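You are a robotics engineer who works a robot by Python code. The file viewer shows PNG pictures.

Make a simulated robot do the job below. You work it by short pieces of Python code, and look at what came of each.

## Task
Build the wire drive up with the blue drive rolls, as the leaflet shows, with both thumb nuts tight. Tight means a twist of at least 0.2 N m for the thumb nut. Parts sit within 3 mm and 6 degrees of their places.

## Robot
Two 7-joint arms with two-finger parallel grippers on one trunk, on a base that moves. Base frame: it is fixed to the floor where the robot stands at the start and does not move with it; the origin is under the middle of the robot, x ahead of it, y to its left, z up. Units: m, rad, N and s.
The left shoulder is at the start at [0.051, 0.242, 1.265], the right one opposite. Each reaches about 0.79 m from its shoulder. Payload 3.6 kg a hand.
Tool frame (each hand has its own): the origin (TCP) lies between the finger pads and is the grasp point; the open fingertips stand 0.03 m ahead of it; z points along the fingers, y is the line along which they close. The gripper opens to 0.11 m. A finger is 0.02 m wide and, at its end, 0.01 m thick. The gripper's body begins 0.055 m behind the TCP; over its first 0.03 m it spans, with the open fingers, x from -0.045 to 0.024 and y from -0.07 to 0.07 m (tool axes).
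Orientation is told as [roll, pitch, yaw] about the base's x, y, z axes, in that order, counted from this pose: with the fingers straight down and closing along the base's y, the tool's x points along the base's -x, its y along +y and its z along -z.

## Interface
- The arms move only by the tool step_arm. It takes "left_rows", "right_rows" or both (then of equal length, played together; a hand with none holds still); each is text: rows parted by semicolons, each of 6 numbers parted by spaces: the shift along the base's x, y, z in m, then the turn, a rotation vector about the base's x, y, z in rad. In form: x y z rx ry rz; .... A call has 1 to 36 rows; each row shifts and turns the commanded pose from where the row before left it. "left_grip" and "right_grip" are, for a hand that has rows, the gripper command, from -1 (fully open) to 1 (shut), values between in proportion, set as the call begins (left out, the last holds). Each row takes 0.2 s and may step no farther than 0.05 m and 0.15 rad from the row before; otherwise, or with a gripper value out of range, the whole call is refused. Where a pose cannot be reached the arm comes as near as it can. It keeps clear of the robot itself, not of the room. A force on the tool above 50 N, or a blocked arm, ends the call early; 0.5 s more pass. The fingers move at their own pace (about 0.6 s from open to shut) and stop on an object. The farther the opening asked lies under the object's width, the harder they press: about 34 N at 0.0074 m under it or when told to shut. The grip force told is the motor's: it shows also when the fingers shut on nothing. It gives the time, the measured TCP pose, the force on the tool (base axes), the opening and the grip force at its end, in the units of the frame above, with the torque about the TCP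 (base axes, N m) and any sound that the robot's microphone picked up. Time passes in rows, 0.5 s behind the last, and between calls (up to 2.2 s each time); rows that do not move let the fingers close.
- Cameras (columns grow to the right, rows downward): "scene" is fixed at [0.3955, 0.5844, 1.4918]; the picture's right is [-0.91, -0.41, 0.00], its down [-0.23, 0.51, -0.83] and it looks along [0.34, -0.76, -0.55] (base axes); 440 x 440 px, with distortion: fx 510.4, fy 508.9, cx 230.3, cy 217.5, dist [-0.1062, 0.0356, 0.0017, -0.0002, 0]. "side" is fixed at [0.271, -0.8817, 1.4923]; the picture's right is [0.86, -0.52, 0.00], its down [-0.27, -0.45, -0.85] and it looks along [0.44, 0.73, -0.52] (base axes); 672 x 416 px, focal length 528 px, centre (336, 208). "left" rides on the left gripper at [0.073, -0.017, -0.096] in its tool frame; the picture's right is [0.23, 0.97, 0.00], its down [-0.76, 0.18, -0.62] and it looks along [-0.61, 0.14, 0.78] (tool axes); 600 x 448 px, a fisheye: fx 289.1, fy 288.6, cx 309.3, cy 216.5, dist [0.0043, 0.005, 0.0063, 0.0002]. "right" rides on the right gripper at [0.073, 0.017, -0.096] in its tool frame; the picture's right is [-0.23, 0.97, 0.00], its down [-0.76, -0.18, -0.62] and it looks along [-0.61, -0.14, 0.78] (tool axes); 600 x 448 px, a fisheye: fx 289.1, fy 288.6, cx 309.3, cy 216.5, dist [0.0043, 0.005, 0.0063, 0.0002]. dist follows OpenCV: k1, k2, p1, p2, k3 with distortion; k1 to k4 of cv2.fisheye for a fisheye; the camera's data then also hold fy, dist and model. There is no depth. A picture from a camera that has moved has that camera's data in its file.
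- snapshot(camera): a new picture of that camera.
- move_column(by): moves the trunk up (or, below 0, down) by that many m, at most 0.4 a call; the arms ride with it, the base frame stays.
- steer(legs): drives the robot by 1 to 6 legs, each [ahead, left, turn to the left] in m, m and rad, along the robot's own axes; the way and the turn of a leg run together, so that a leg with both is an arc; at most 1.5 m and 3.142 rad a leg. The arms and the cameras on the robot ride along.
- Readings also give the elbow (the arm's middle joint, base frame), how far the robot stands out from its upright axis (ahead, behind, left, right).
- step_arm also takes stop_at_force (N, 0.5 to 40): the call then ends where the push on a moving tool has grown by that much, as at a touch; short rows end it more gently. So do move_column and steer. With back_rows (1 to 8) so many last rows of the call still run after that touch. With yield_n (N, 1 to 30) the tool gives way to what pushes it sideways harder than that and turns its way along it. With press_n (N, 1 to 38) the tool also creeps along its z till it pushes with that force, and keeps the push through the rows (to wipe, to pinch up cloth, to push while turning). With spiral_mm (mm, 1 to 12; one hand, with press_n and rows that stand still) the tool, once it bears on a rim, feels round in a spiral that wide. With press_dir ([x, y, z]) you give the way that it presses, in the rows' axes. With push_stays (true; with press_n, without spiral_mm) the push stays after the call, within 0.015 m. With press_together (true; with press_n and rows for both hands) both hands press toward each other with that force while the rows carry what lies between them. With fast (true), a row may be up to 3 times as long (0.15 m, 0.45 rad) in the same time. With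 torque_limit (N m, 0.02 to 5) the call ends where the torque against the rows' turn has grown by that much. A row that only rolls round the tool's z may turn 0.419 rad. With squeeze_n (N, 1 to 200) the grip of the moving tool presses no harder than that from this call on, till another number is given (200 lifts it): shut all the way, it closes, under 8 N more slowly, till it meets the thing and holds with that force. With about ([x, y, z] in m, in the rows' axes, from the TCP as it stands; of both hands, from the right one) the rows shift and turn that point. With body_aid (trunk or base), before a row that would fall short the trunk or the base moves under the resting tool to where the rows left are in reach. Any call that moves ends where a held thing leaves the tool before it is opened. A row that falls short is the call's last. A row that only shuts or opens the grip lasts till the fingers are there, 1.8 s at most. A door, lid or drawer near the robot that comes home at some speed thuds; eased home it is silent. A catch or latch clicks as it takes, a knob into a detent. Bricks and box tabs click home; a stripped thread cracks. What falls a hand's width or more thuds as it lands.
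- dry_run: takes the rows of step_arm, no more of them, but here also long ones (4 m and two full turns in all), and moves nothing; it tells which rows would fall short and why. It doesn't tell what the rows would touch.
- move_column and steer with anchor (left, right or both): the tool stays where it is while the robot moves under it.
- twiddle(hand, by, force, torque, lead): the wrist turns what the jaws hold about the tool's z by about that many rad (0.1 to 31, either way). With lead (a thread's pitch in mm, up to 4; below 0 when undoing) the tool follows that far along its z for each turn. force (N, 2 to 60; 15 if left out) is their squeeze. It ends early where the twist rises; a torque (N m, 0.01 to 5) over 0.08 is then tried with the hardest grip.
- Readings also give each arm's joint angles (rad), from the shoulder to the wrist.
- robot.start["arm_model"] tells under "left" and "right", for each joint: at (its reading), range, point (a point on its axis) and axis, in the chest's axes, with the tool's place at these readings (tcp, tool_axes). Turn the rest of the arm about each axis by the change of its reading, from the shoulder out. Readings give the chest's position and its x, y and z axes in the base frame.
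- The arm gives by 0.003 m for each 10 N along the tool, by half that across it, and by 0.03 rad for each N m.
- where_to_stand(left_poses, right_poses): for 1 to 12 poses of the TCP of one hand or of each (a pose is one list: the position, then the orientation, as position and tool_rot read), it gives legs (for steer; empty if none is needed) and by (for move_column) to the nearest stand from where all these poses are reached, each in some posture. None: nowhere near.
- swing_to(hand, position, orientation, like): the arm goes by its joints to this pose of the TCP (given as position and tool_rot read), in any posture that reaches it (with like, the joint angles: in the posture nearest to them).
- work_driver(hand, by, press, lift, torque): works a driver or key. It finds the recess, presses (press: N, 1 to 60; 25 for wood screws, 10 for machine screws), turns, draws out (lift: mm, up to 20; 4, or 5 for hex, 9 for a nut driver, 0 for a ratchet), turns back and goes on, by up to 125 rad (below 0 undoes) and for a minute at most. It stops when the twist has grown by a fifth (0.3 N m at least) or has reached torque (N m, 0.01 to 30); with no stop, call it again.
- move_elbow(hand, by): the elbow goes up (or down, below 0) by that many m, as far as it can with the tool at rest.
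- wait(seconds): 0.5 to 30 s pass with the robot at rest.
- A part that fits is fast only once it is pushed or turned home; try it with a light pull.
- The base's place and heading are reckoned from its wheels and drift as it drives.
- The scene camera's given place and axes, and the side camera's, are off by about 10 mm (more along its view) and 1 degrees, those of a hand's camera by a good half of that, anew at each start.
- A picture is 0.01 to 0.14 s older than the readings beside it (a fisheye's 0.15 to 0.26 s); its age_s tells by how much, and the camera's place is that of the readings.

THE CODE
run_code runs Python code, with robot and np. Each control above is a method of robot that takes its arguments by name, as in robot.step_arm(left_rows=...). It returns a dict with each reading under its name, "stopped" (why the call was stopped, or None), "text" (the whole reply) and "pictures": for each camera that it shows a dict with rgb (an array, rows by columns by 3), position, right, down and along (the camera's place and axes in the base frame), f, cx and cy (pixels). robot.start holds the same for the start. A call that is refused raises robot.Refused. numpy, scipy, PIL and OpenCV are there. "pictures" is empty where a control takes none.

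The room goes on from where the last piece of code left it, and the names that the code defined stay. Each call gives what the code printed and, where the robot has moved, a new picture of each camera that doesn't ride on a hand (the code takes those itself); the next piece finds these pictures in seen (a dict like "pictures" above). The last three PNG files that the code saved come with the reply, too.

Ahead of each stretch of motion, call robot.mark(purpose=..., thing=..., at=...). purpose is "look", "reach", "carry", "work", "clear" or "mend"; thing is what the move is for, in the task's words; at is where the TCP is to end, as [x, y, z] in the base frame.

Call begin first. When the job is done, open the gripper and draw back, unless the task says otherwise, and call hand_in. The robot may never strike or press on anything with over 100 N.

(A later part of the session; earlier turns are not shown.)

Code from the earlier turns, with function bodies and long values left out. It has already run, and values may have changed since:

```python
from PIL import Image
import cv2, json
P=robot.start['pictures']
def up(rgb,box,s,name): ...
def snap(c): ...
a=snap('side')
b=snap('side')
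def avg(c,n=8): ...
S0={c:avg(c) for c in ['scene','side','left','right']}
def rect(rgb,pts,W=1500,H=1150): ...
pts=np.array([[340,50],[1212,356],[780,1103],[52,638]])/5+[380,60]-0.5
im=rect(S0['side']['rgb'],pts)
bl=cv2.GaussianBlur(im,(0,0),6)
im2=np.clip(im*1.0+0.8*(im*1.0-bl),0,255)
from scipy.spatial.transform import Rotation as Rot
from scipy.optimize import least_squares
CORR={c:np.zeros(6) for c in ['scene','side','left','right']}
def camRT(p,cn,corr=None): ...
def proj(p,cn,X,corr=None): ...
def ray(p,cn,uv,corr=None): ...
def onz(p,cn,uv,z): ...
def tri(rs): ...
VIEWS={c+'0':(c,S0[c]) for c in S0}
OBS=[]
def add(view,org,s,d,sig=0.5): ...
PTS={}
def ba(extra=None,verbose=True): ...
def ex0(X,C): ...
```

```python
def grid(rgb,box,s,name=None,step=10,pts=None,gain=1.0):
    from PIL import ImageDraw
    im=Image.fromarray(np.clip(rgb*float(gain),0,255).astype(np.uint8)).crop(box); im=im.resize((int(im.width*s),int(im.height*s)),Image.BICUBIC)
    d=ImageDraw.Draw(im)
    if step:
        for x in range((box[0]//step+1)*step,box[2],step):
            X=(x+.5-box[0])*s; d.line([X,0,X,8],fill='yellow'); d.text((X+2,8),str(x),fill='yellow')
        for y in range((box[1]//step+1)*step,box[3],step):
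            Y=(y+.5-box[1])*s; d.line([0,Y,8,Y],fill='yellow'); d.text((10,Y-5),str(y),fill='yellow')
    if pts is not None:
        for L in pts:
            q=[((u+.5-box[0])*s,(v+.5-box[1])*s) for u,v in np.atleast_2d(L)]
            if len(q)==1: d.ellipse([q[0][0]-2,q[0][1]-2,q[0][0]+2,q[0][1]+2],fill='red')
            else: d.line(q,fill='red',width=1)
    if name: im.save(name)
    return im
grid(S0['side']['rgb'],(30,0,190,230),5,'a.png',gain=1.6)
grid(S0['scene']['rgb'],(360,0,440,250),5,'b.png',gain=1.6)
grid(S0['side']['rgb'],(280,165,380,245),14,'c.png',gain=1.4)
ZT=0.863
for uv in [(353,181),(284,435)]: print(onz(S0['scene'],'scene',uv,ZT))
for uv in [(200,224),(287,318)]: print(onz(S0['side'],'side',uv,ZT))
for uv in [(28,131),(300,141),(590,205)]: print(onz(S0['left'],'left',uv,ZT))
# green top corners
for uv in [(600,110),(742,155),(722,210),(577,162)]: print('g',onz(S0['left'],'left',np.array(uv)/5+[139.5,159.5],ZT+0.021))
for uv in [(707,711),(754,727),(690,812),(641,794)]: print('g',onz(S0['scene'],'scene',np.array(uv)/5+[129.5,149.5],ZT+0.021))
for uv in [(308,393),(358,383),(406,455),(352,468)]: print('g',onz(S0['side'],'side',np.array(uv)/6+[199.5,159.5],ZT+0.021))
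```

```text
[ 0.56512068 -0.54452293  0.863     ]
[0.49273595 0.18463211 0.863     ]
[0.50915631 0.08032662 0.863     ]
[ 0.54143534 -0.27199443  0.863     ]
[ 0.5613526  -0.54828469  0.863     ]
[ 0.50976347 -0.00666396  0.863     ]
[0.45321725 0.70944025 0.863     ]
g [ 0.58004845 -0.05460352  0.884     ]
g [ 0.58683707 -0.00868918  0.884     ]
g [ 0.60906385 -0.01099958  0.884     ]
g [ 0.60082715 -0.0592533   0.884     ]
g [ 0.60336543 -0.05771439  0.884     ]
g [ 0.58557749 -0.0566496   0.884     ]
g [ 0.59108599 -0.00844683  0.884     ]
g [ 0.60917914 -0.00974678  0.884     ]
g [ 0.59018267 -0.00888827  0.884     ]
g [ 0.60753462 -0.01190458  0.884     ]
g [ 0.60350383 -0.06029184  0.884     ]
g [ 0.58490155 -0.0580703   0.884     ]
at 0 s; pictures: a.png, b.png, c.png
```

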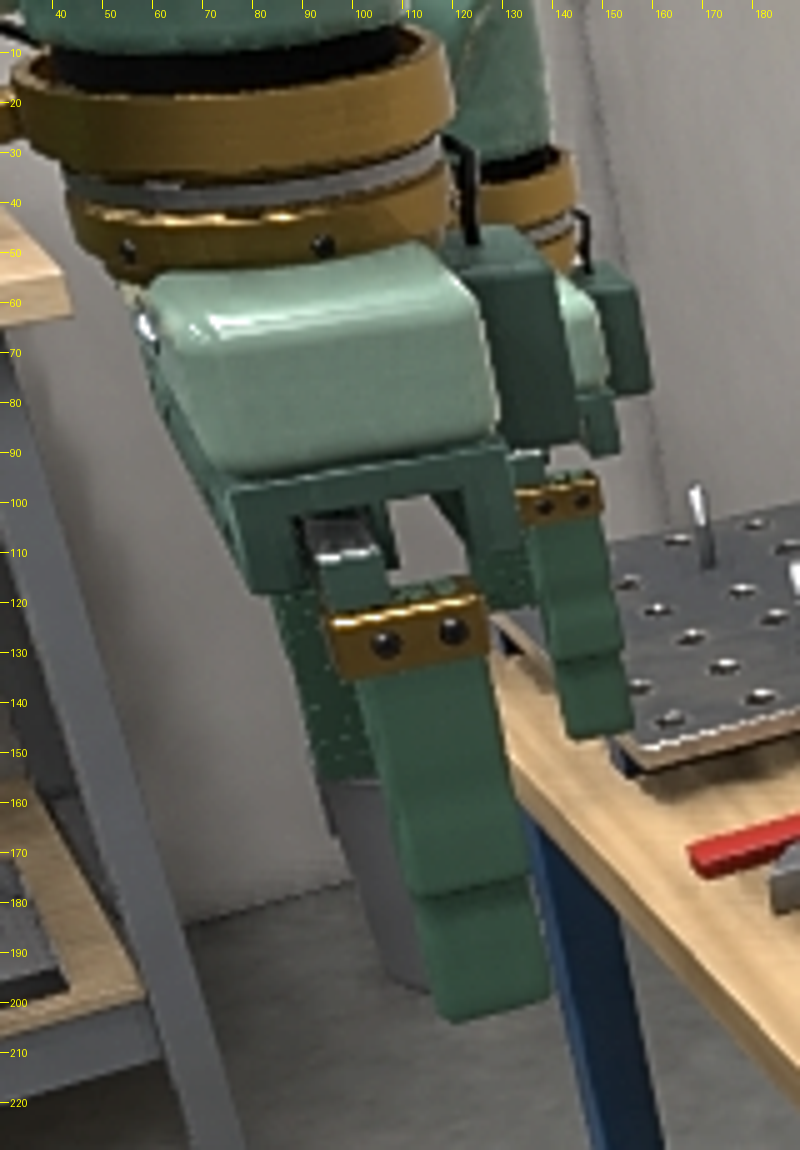

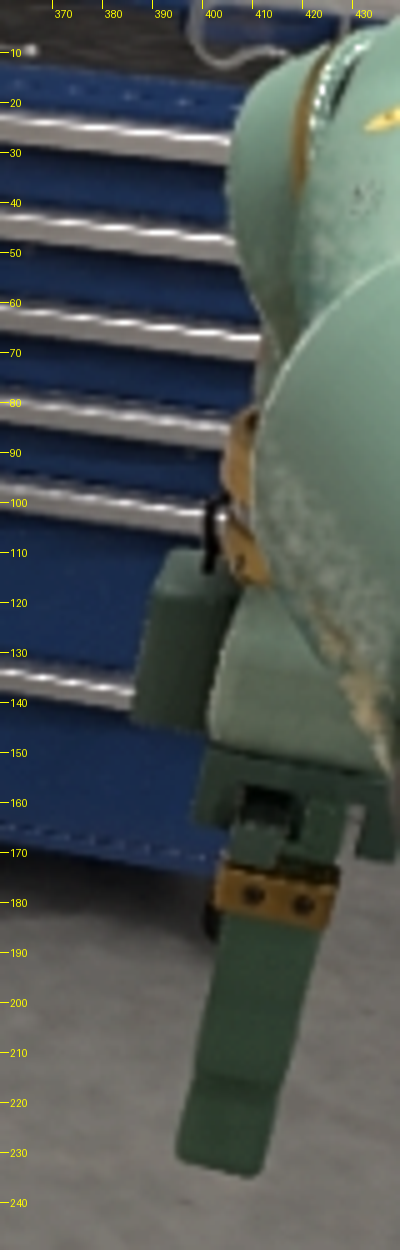

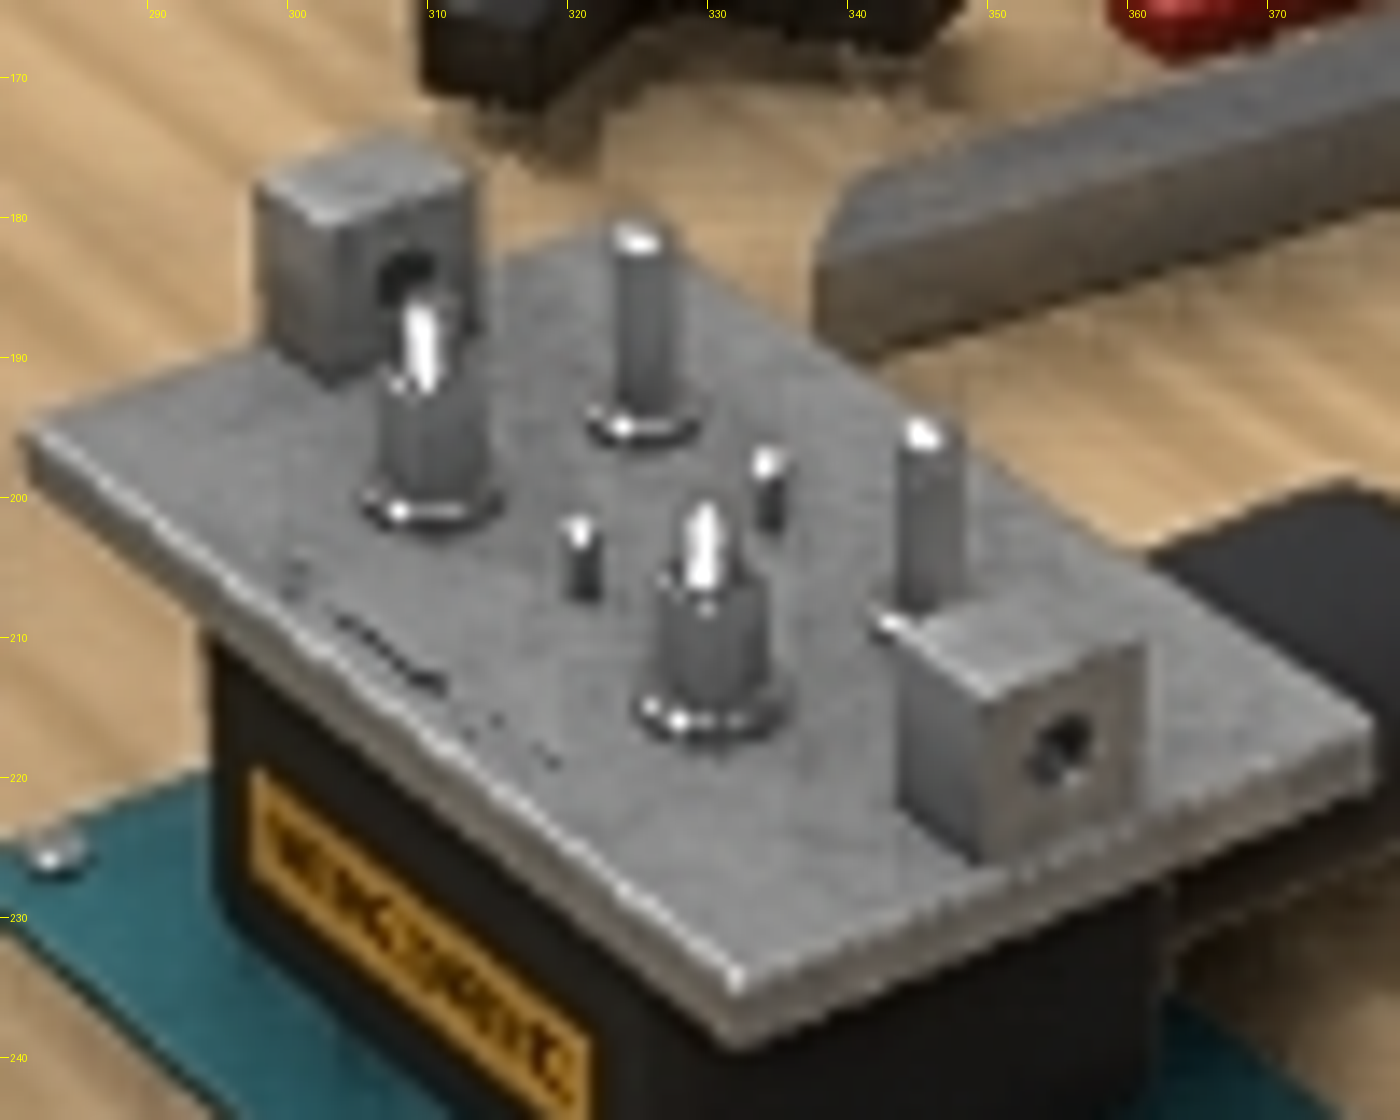

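```python
R0=np.diag([-1.,1,-1])
def Rof(rpy): return Rot.from_euler('xyz',rpy).as_matrix()@R0
def rpyof(R): return Rot.from_matrix(R@R0).as_euler('xyz')
def Rz(a): return Rot.from_euler('z',a).as_matrix()
def Rx(a): return Rot.from_euler('x',a).as_matrix()
def Ry(a): return Rot.from_euler('y',a).as_matrix()
D=np.deg2rad
def down(yawdeg): return Rz(D(yawdeg))@R0
def pose(p,R): return [float(x) for x in list(p)+list(rpyof(R))]
def wts(L=None,R=None):
    kw={}
    if L: kw['left_poses']=[pose(*a) for a in L]
    if R: kw['right_poses']=[pose(*a) for a in R]
    r=robot.where_to_stand(**kw); print(r['text'] if r else r); return r
Ls=[((0.597,-0.034,0.897),down(-6)),((0.768,0.07,0.897),down(0)),((0.693,-0.077,0.99),down(45)),((0.716,-0.109,0.98),down(90))]
Rs=[((0.937,-0.42,0.897),down(0)),((0.867,-0.375,0.9),down(0)),((0.606,-0.374,0.897),down(0)),((0.737,-0.141,0.99),down(45)),((0.693,-0.077,1.0),down(0))]
r=wts(Ls,Rs); print(r)
wts(None,Rs[:1]); wts(None,Rs[1:]); wts(Ls)
d=robot.dry_run(right_rows='0.614 -0.072 -0.361 0 0 0'); print(d['text'])
```

```text
legs: [[0.225, -0.075, 0.0]]
by: -0.3
{'stopped': None, 'text': 'legs: [[0.225, -0.075, 0.0]]\nby: -0.3', 'legs': [[0.225, -0.075, 0.0]], 'by': -0.3, 'pictures': {}}
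legs: [[0.3, -0.15, 0.0], [0.0, 0.0, 0.262]]
by: -0.2
legs: [[0.225, -0.075, 0.0]]
by: -0.3
legs: [[0.225, -0.15, 0.0]]
by: -0.1
right hand would fall short: row 1 (row 1: joint 1, 2 at its end (1 is at the shoulder); short by 0.392 m and 0.0 rad; no clear posture reaches the last pose from here; it does with the base 0.3 m ahead and 0.0 to the left and the trunk moved by -0.3; with body_aid the robot looks for a place from which the rows are in reach)
at 0 s; pictures: scene, side
```

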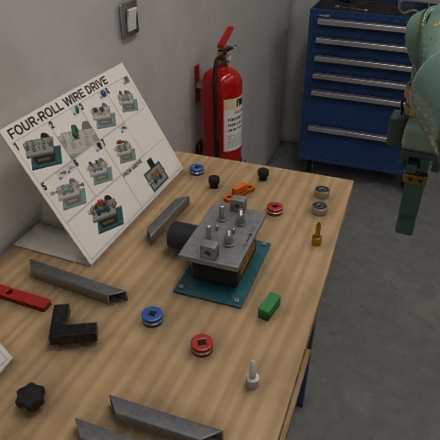

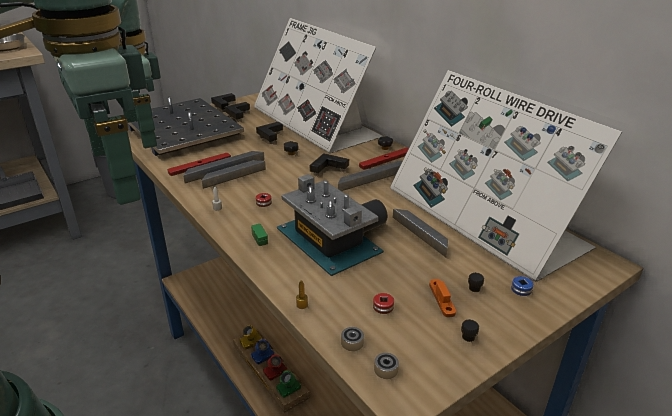

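```python
grid(S0['side']['rgb'],(0,250,340,416),4,'a.png',gain=2.2,step=20)
grid(S0['left']['rgb'],(100,0,520,180),3,'b.png',gain=2.2,step=20)
grid(S0['right']['rgb'],(200,0,600,220),3,'c.png',gain=2.2,step=20)
# shelf corners
a=tri([ray(S0['left'],'left',(166,78)),ray(S0['right'],'right',(296,121))]); print('shelf R',a)
a=tri([ray(S0['left'],'left',(477,123)),ray(S0['right'],'right',(553,67)),ray(S0['side'],'side',(164,278))]); print('shelf L',a)
for uv in [(270,0)]: print([onz(S0['left'],'left',uv,z) for z in (0,0.15,0.3)])
for uv in [(360,2)]: print([onz(S0['right'],'right',uv,z) for z in (0,0.15,0.3)])
for uv in [(5,373),(30,388),(50,412)]: print([onz(S0['side'],'side',uv,z) for z in (0,0.15,0.3,0.6)])
```

```text
shelf R [ 0.59270146 -0.47049238  0.31937771]
shelf L [0.49486855 0.65835806 0.31221605]
[array([ 0.27966636, -0.20314358,  0.        ]), array([ 0.2865967 , -0.18309677,  0.15      ]), array([ 0.29352704, -0.16304997,  0.3       ])]
[array([ 0.19790184, -0.10641553,  0.        ]), array([ 0.20400883, -0.13161608,  0.15      ]), array([ 0.21011582, -0.15681663,  0.3       ])]
[array([-0.06999823,  0.82570136,  0.        ]), array([-0.03563242,  0.65407125,  0.15      ]), array([-0.0012666 ,  0.48244115,  0.3       ]), array([0.06746503, 0.13918094, 0.6       ])]
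[array([-0.00000937,  0.70808227,  0.        ]), array([0.02730775, 0.54829778, 0.15      ]), array([0.05462487, 0.38851329, 0.3       ]), array([0.10925911, 0.0689443 , 0.6       ])]
[array([0.04742565, 0.56719983, 0.        ]), array([0.06996552, 0.42160384, 0.15      ]), array([0.09250538, 0.27600785, 0.3       ]), array([ 0.1375851 , -0.01518412,  0.6       ])]
at 0 s; pictures: a.png, b.png, c.png
```

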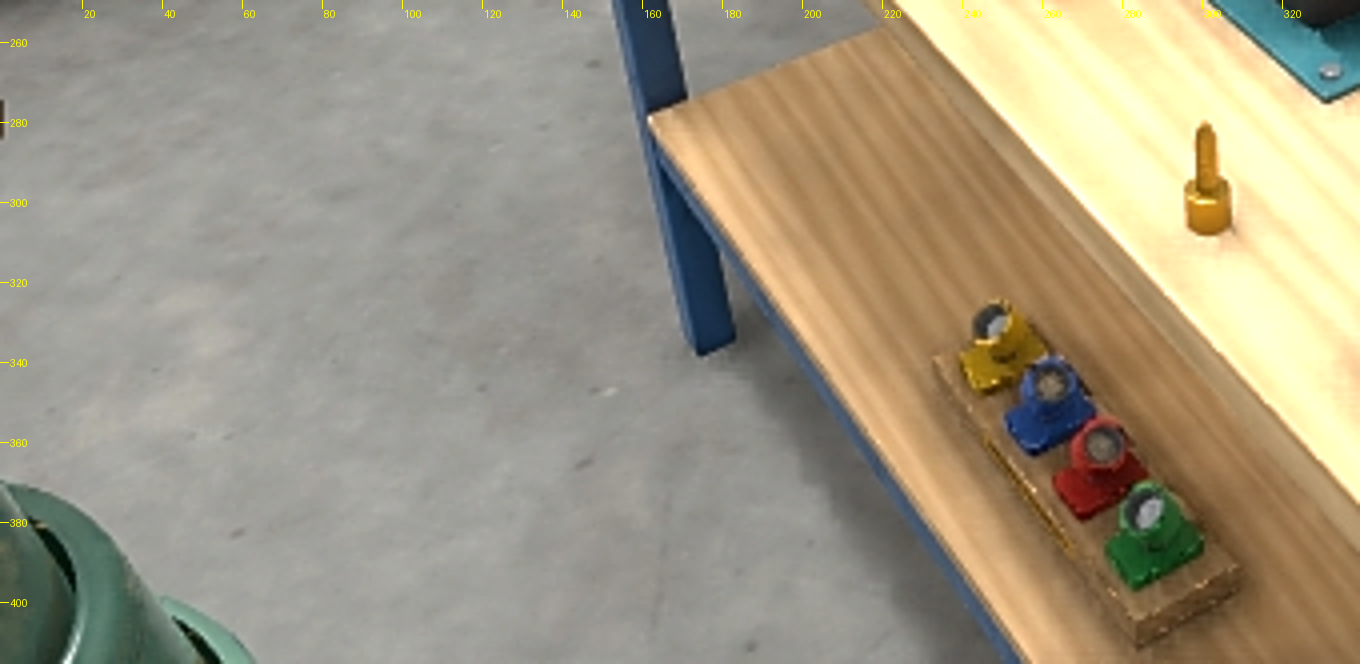

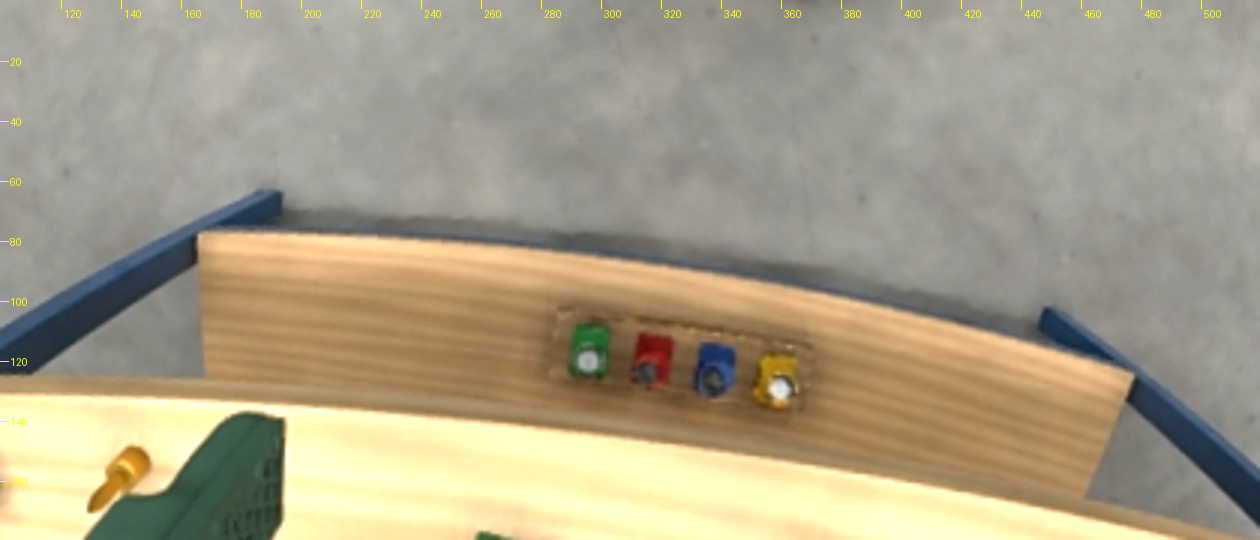

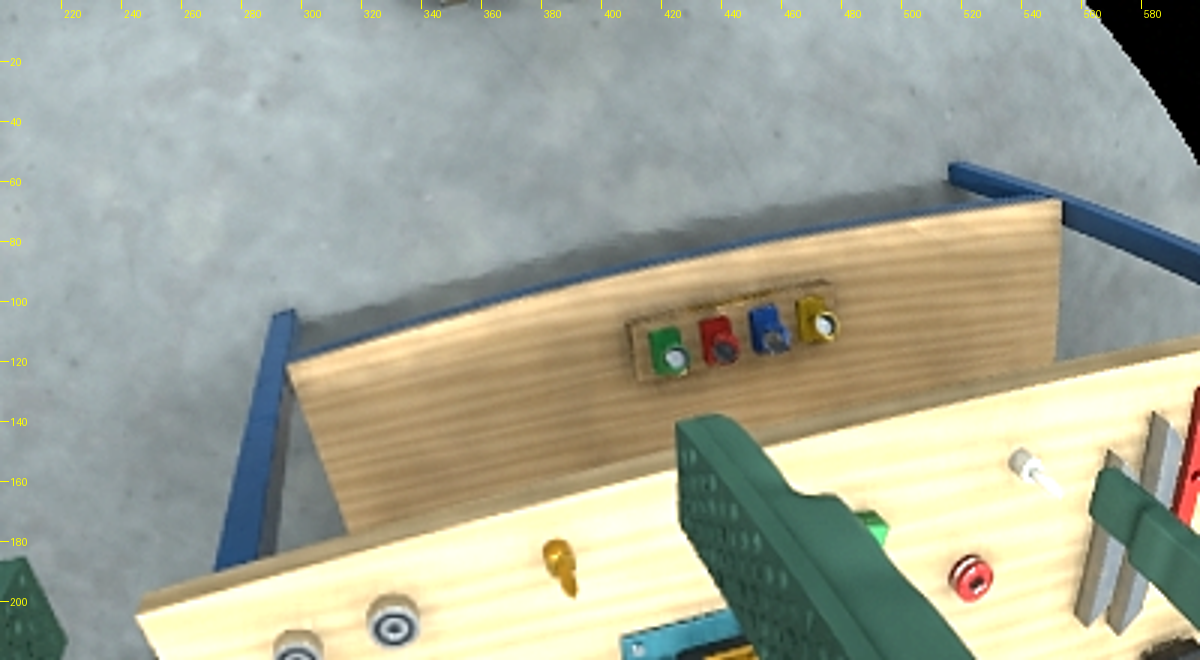

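```python
AM=robot.start['arm_model']
def rodr(a,t):
    K=np.array([[0,-a[2],a[1]],[a[2],0,-a[0]],[-a[1],a[0],0]]); return np.eye(3)+np.sin(t)*K+(1-np.cos(t))*K@K
ARM={h:dict(at=np.array(AM[h]['at']),rng=np.array(AM[h]['range']),pt=np.array(AM[h]['point']),ax=np.array([np.array(a)/np.linalg.norm(a) for a in AM[h]['axis']]),tcp=np.array(AM[h]['tcp']),T=np.array(AM[h]['tool_axes']).T) for h in ['left','right']}
def fk(h,q,ch,full=False):
    A=ARM[h]; R=ch[1].copy(); t=np.array(ch[0],float); ps=[]; axs=[]
    for i in range(7):
        ps.append(R@A['pt'][i]+t); axs.append(R@A['ax'][i])
        Ri=rodr(A['ax'][i],q[i]-A['at'][i]); t=t+R@(A['pt'][i]-Ri@A['pt'][i]); R=R@Ri
    p=R@A['tcp']+t; Rt=R@A['T']
    if full: return p,Rt,np.array(ps),np.array(axs)
    return p,Rt
def chest(r): return (np.array(r['chest position']),np.array(r['chest axes']).T)
def ik(h,p,R,q0,ch,it=60,marg=0.03):
    q=np.array(q0,float); lo=ARM[h]['rng'][:,0]+marg; hi=ARM[h]['rng'][:,1]-marg
    for k in range(it):
        pp,RR,ps,axs=fk(h,q,ch,True)
        e=np.concatenate([p-pp,0.3*Rot.from_matrix(R@RR.T).as_rotvec()])
        if np.linalg.norm(e)<1e-4: break
        J=np.vstack([np.cross(axs,pp-ps).T,0.3*axs.T])
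        dq=J.T@np.linalg.solve(J@J.T+1e-4*np.eye(6),e)
        bad=((q<=lo)&(dq<0))|((q>=hi)&(dq>0))
        if bad.any():
            J[:,bad]=0; dq=J.T@np.linalg.solve(J@J.T+1e-4*np.eye(6),e)
        m=np.abs(dq).max()
        if m>0.3: dq*=0.3/m
        q=np.clip(q+dq,lo,hi)
    return q,np.linalg.norm(e)
ch0=chest(robot.start)
for h in ARM: print(fk(h,robot.start[h+'_joint angles'],ch0))
import time
t0=time.time()
for z in [1.25,1.05,0.9,0.7]:
    for x in [0.6,0.7,0.8]:
        r=robot.where_to_stand(right_poses=[[x,-0.24,z,0,0,0]]); print(x,z,r['legs'],r['by'])
print(time.time()-t0)
```

```text
(array([ 0.41088954, -0.01929231,  1.1641281 ]), array([[-0.99997419, -0.0015121 ,  0.00097013],
       [-0.00151401,  0.99999784,  0.00169522],
       [-0.00097252,  0.0017795 , -0.99997347]]))
(array([ 0.32231968, -0.34685186,  1.25992031]), array([[-0.9999725 , -0.00269076, -0.00133457],
       [-0.0027254 ,  0.99999727,  0.00152116],
       [ 0.00133172,  0.00148647, -0.99997356]]))
0.6 1.25 [[0.15, 0.0, 0.0]] 0.0
0.7 1.25 [[0.225, 0.0, 0.0]] 0.0
0.8 1.25 [[0.225, 0.0, 0.0], [0.0, 0.0, 0.262]] 0.1
0.6 1.05 [[0.075, 0.0, 0.0]] 0.0
0.7 1.05 [[0.15, 0.0, 0.0]] -0.1
0.8 1.05 [[0.225, 0.0, 0.0], [0.0, 0.0, 0.262]] 0.0
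0.6 0.9 [] -0.2
0.7 0.9 [[0.15, 0.0, 0.0]] -0.1
0.8 0.9 [[0.225, 0.0, 0.0]] -0.2
0.6 0.7 [] -0.3
0.7 0.7 [[0.075, 0.0, 0.0]] -0.3
0.8 0.7 [[0.225, 0.0, 0.0]] -0.3
4.995990037918091
at 0 s; pictures: scene, side
```

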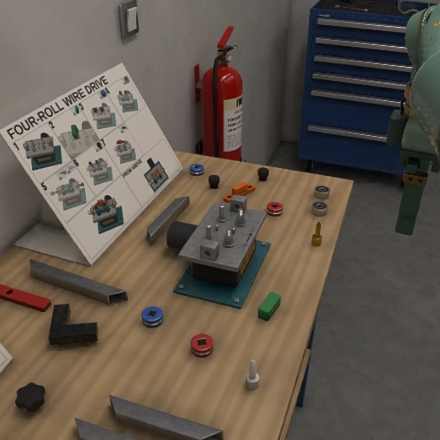

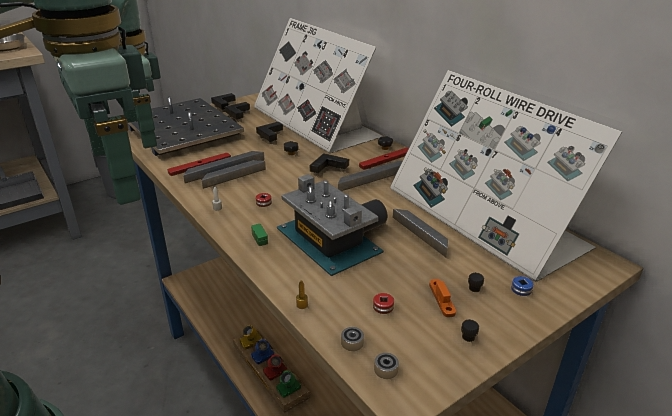

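```python
rng=np.random.default_rng(0)
def iks(h,p,R,ch,n=12,marg=0.03):
    out=[]
    for i in range(n):
        q0=rng.uniform(ARM[h]['rng'][:,0],ARM[h]['rng'][:,1])*0.9
        q,e=ik(h,np.array(p),R,q0,ch,it=80,marg=marg)
        if e<5e-4: out.append(q)
    return out
for dz in [0,-0.1,-0.2,-0.3]:
    ch=(ch0[0]+[0,0,dz],ch0[1]); lo,hi=0.4,0.8
    for i in range(6):
        m=(lo+hi)/2
        if iks('right',(m,-0.24,0.9),down(0),ch,6): lo=m
        else: hi=m
    print(dz,lo)
for x in [0.55,0.575,0.625,0.65,0.675,0.725,0.75,0.85,0.9,0.95,1.0]:
    r=robot.where_to_stand(right_poses=[[x,-0.24,0.9,0,0,0]]); print(x,r['legs'],r['by'])
```

```text
0 0.6250000000000001
-0.1 0.6437500000000002
-0.2 0.6500000000000001
-0.3 0.6375000000000002
0.55 [] -0.1
0.575 [[0.075, 0.0, 0.0]] 0.0
0.625 [[0.075, 0.0, 0.0]] -0.1
0.65 [[0.15, 0.0, 0.0]] 0.0
0.675 [[0.075, 0.0, 0.0]] -0.2
0.725 [[0.225, 0.0, 0.0]] 0.0
0.75 [[0.15, 0.0, 0.0]] -0.2
0.85 [[0.225, 0.0, 0.0]] -0.3
0.9 [[0.225, 0.0, 0.0], [0.0, 0.0, 0.262]] -0.3
0.95 [[0.3, -0.15, 0.0], [0.0, 0.0, 0.262]] -0.2
1.0 [[0.3, -0.15, 0.0], [0.0, 0.0, 0.524]] -0.2
at 0 s; pictures: scene, side
```

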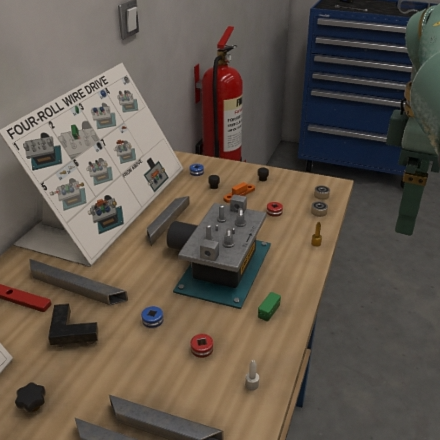

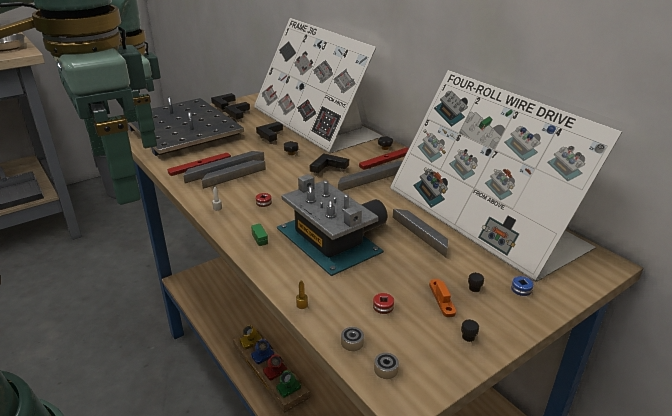

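```python
th=0.17; V=np.array([[np.sin(th)/th,-(1-np.cos(th))/th],[(1-np.cos(th))/th,np.sin(th)/th]])
al=np.linalg.solve(V,[0.247,-0.149]); print(al)
robot.mark(purpose='reach',thing='green centre guide',at=[0.655,-0.10,1.16])
r=robot.steer(legs=[[float(al[0]),float(al[1]),th]]); print(r['text'])
LAST=r
S1={c:avg(c,4) for c in ['scene','side','left','right']}; R1=r
Image.fromarray(np.hstack([S1['left']['rgb'],S1['right']['rgb']])).save('b.png')
```

```text
[ 0.23373985 -0.16963599]
time: 3.3
left_position: [0.6556, -0.0975, 1.1616]
left_tool_rot: [0.0, -0.001, 0.178]
left_contact_force: [-0.6, -0.2, -0.4]
left_wrist_torque: [-0.02, 0.01, 0.02]
left_grip_width: 0.1102
left_finger_force: 0.0
left_joint angles: [1.943, 0.162, -1.625, 1.632, 2.454, -1.88, 2.061]
left_elbow: [0.5479, 0.172, 1.351]
right_position: [0.6279, -0.4333, 1.2597]
right_tool_rot: [0.002, 0.002, 0.18]
right_contact_force: [0.2, -0.6, -0.1]
right_wrist_torque: [0.03, -0.01, -0.03]
right_grip_width: 0.1097
right_finger_force: 0.1
right_joint angles: [0.183, 2.396, 0.099, 2.117, 2.861, -1.583, 0.908]
right_elbow: [0.3852, -0.5849, 1.4994]
trunk travel left (down, up): [-0.38, 0.383]
robot x, y, heading: [0.246, -0.1522, 0.176]
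stands out: [0.469, 0.301, 0.316, 0.528]
chest position: [0.2792, -0.1432, 1.266]
chest axes: [[0.9807, 0.1758, -0.0857], [-0.1765, 0.9843, 0.0002], [0.0844, 0.0149, 0.9963]]
at 3 s; pictures: scene, side, b.png
```

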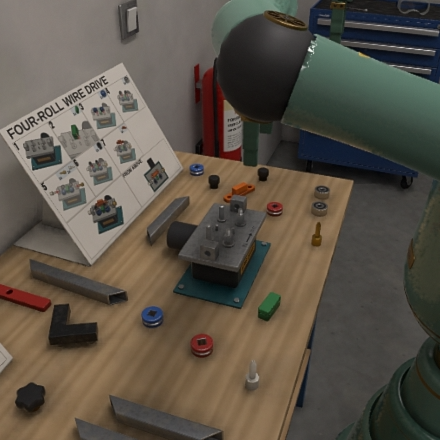

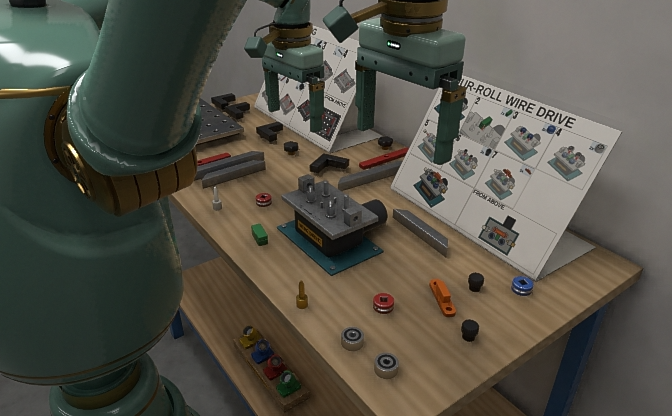

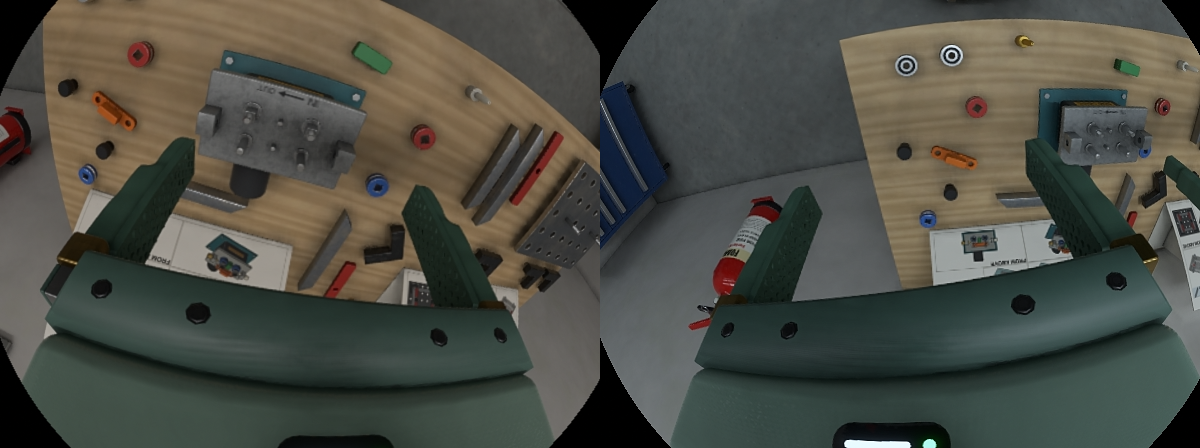

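```python
for uv in [(405,270),(415,320),(410,220),(370,400),(345,435)]:
    t,d=ray(S1['scene'],'scene',uv); print(uv,(t+d*(-0.13-t[1])/d[1]).round(3))
for uv in [(183,270),(180,310),(160,345),(195,410)]:
    t,d=ray(S1['side'],'side',uv); print(uv,(t+d*(-0.2-t[1])/d[1]).round(3))
grid(S1['left']['rgb'],(185,30,400,200),6,'a.png',gain=1.3)
grid(S1['right']['rgb'],(280,20,600,240),4.5,'b.png',gain=1.3)
grid(S1['left']['rgb'],(40,20,520,220),3,'c.png',gain=1.3,step=20)
```

```text
(405, 270) [ 0.395 -0.13   0.949]
(415, 320) [ 0.357 -0.13   0.847]
(410, 220) [ 0.406 -0.13   1.046]
(370, 400) [ 0.396 -0.13   0.599]
(345, 435) [ 0.428 -0.13   0.453]
(183, 270) [ 0.402 -0.2    0.973]
(180, 310) [ 0.386 -0.2    0.897]
(160, 345) [ 0.344 -0.2    0.84 ]
(195, 410) [ 0.377 -0.2    0.654]
at 3 s; pictures: a.png, b.png, c.png
```

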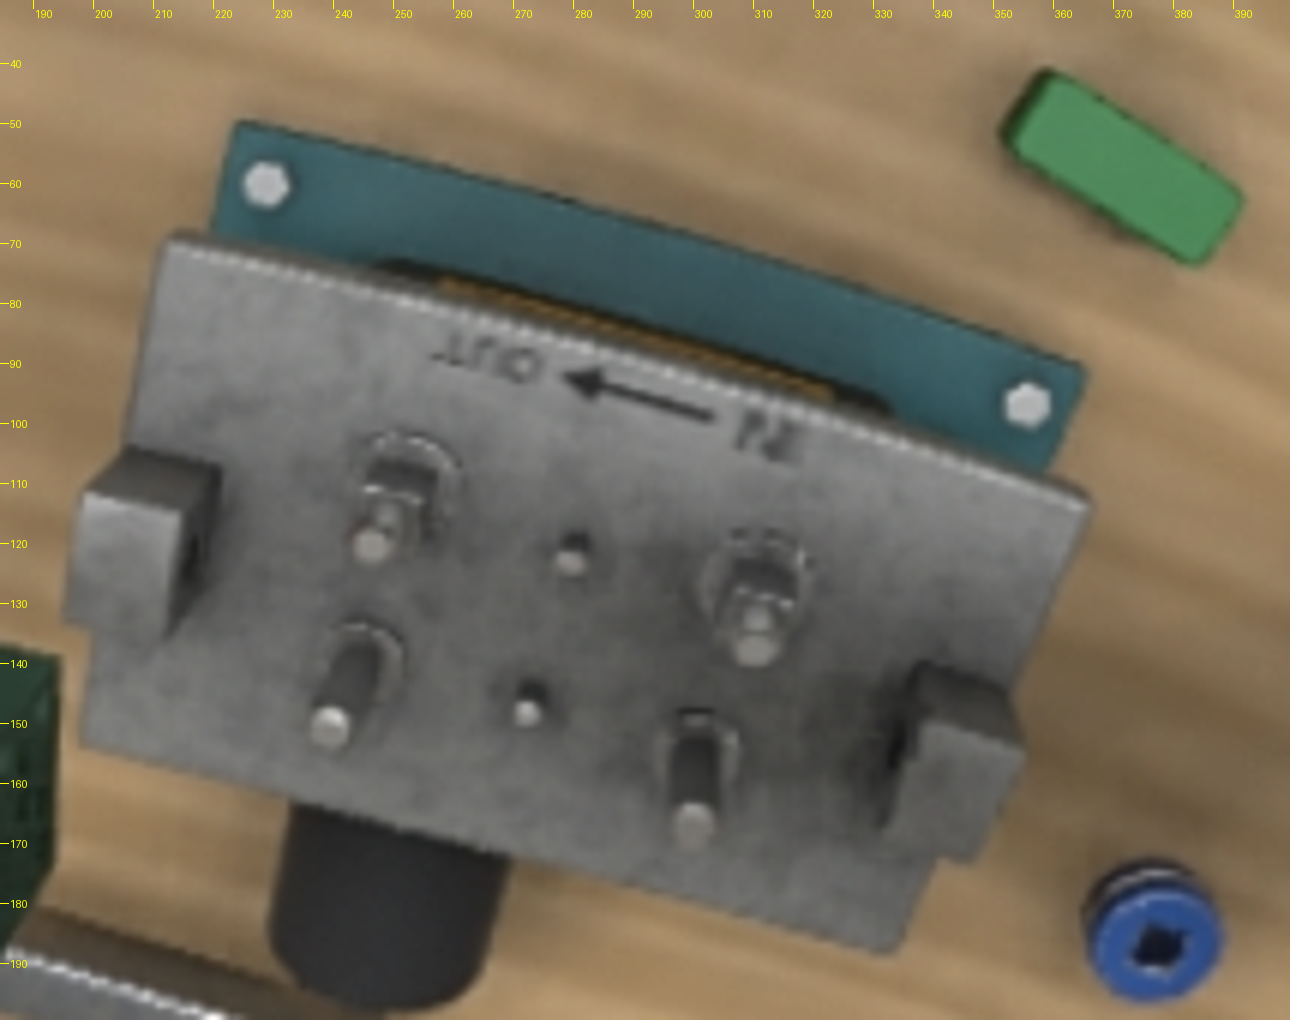

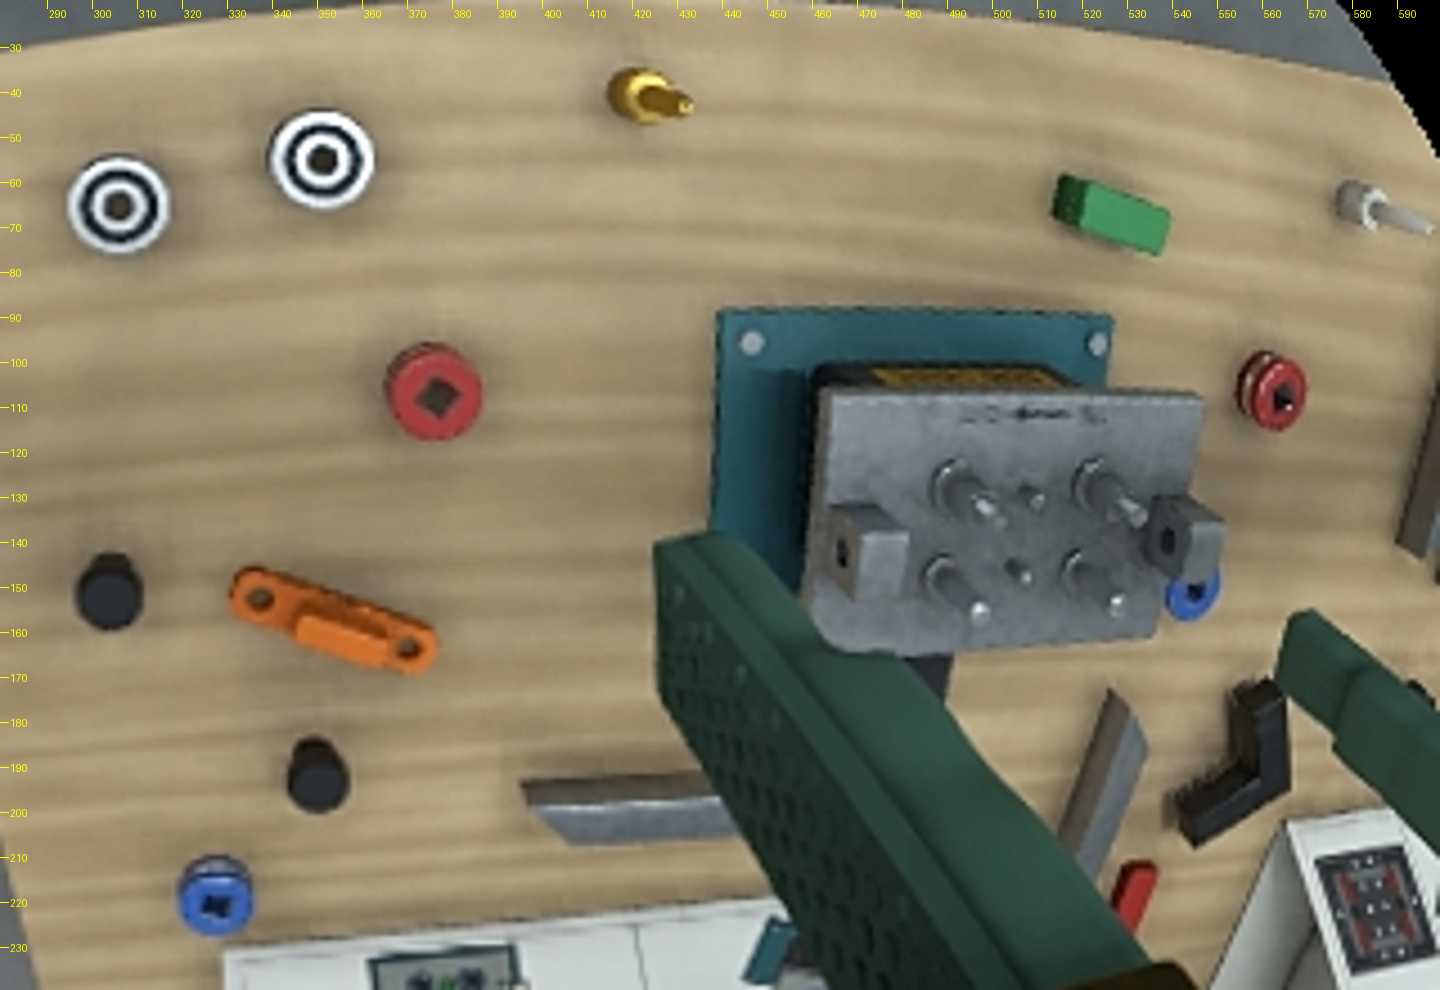

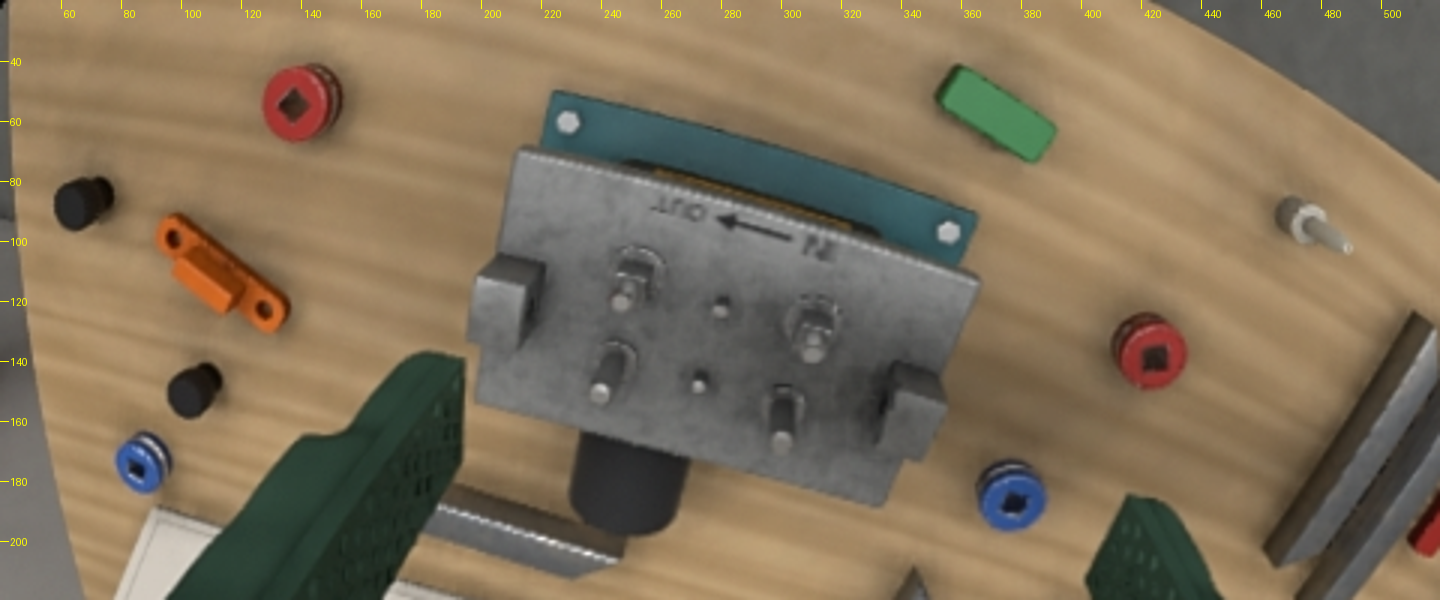

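```python
robot.mark(purpose='reach',thing='green centre guide',at=[0.656,-0.098,1.042])
r=robot.move_column(by=-0.12); print(r['text'])
LAST=r
S2={c:avg(c,4) for c in ['scene','side','left','right']}; R2=r
grid(S2['left']['rgb'],(130,60,450,300),4.5,'a.png',gain=1.3)
Image.fromarray(np.hstack([S2['left']['rgb'],S2['right']['rgb']])).save('b.png')
```

```text
time: 5.3
left_position: [0.6557, -0.0982, 1.0444]
left_tool_rot: [0.002, -0.001, 0.178]
left_contact_force: [-0.1, -0.1, 1.0]
left_wrist_torque: [-0.02, 0.0, 0.01]
left_grip_width: 0.1102
left_finger_force: 0.0
left_joint angles: [2.246, 0.15, -1.812, 1.765, 2.505, -1.6, 1.977]
left_elbow: [0.5604, 0.1743, 1.2866]
right_position: [0.6268, -0.434, 1.1388]
right_tool_rot: [0.002, -0.003, 0.18]
right_contact_force: [-0.1, -0.7, 0.6]
right_wrist_torque: [-0.02, 0.0, -0.02]
right_grip_width: 0.1097
right_finger_force: 0.0
right_joint angles: [0.421, 2.218, 0.124, 2.229, 2.85, -1.768, 1.127]
right_elbow: [0.402, -0.6185, 1.3398]
trunk travel left (down, up): [-0.26, 0.503]
robot x, y, heading: [0.2457, -0.1521, 0.176]
stands out: [0.467, 0.301, 0.318, 0.567]
chest position: [0.3123, -0.1373, 1.1492]
chest axes: [[0.9677, 0.1734, -0.1828], [-0.1764, 0.9843, 0.0], [0.18, 0.0322, 0.9831]]
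at 5 s; pictures: scene, side, a.png, b.png
```

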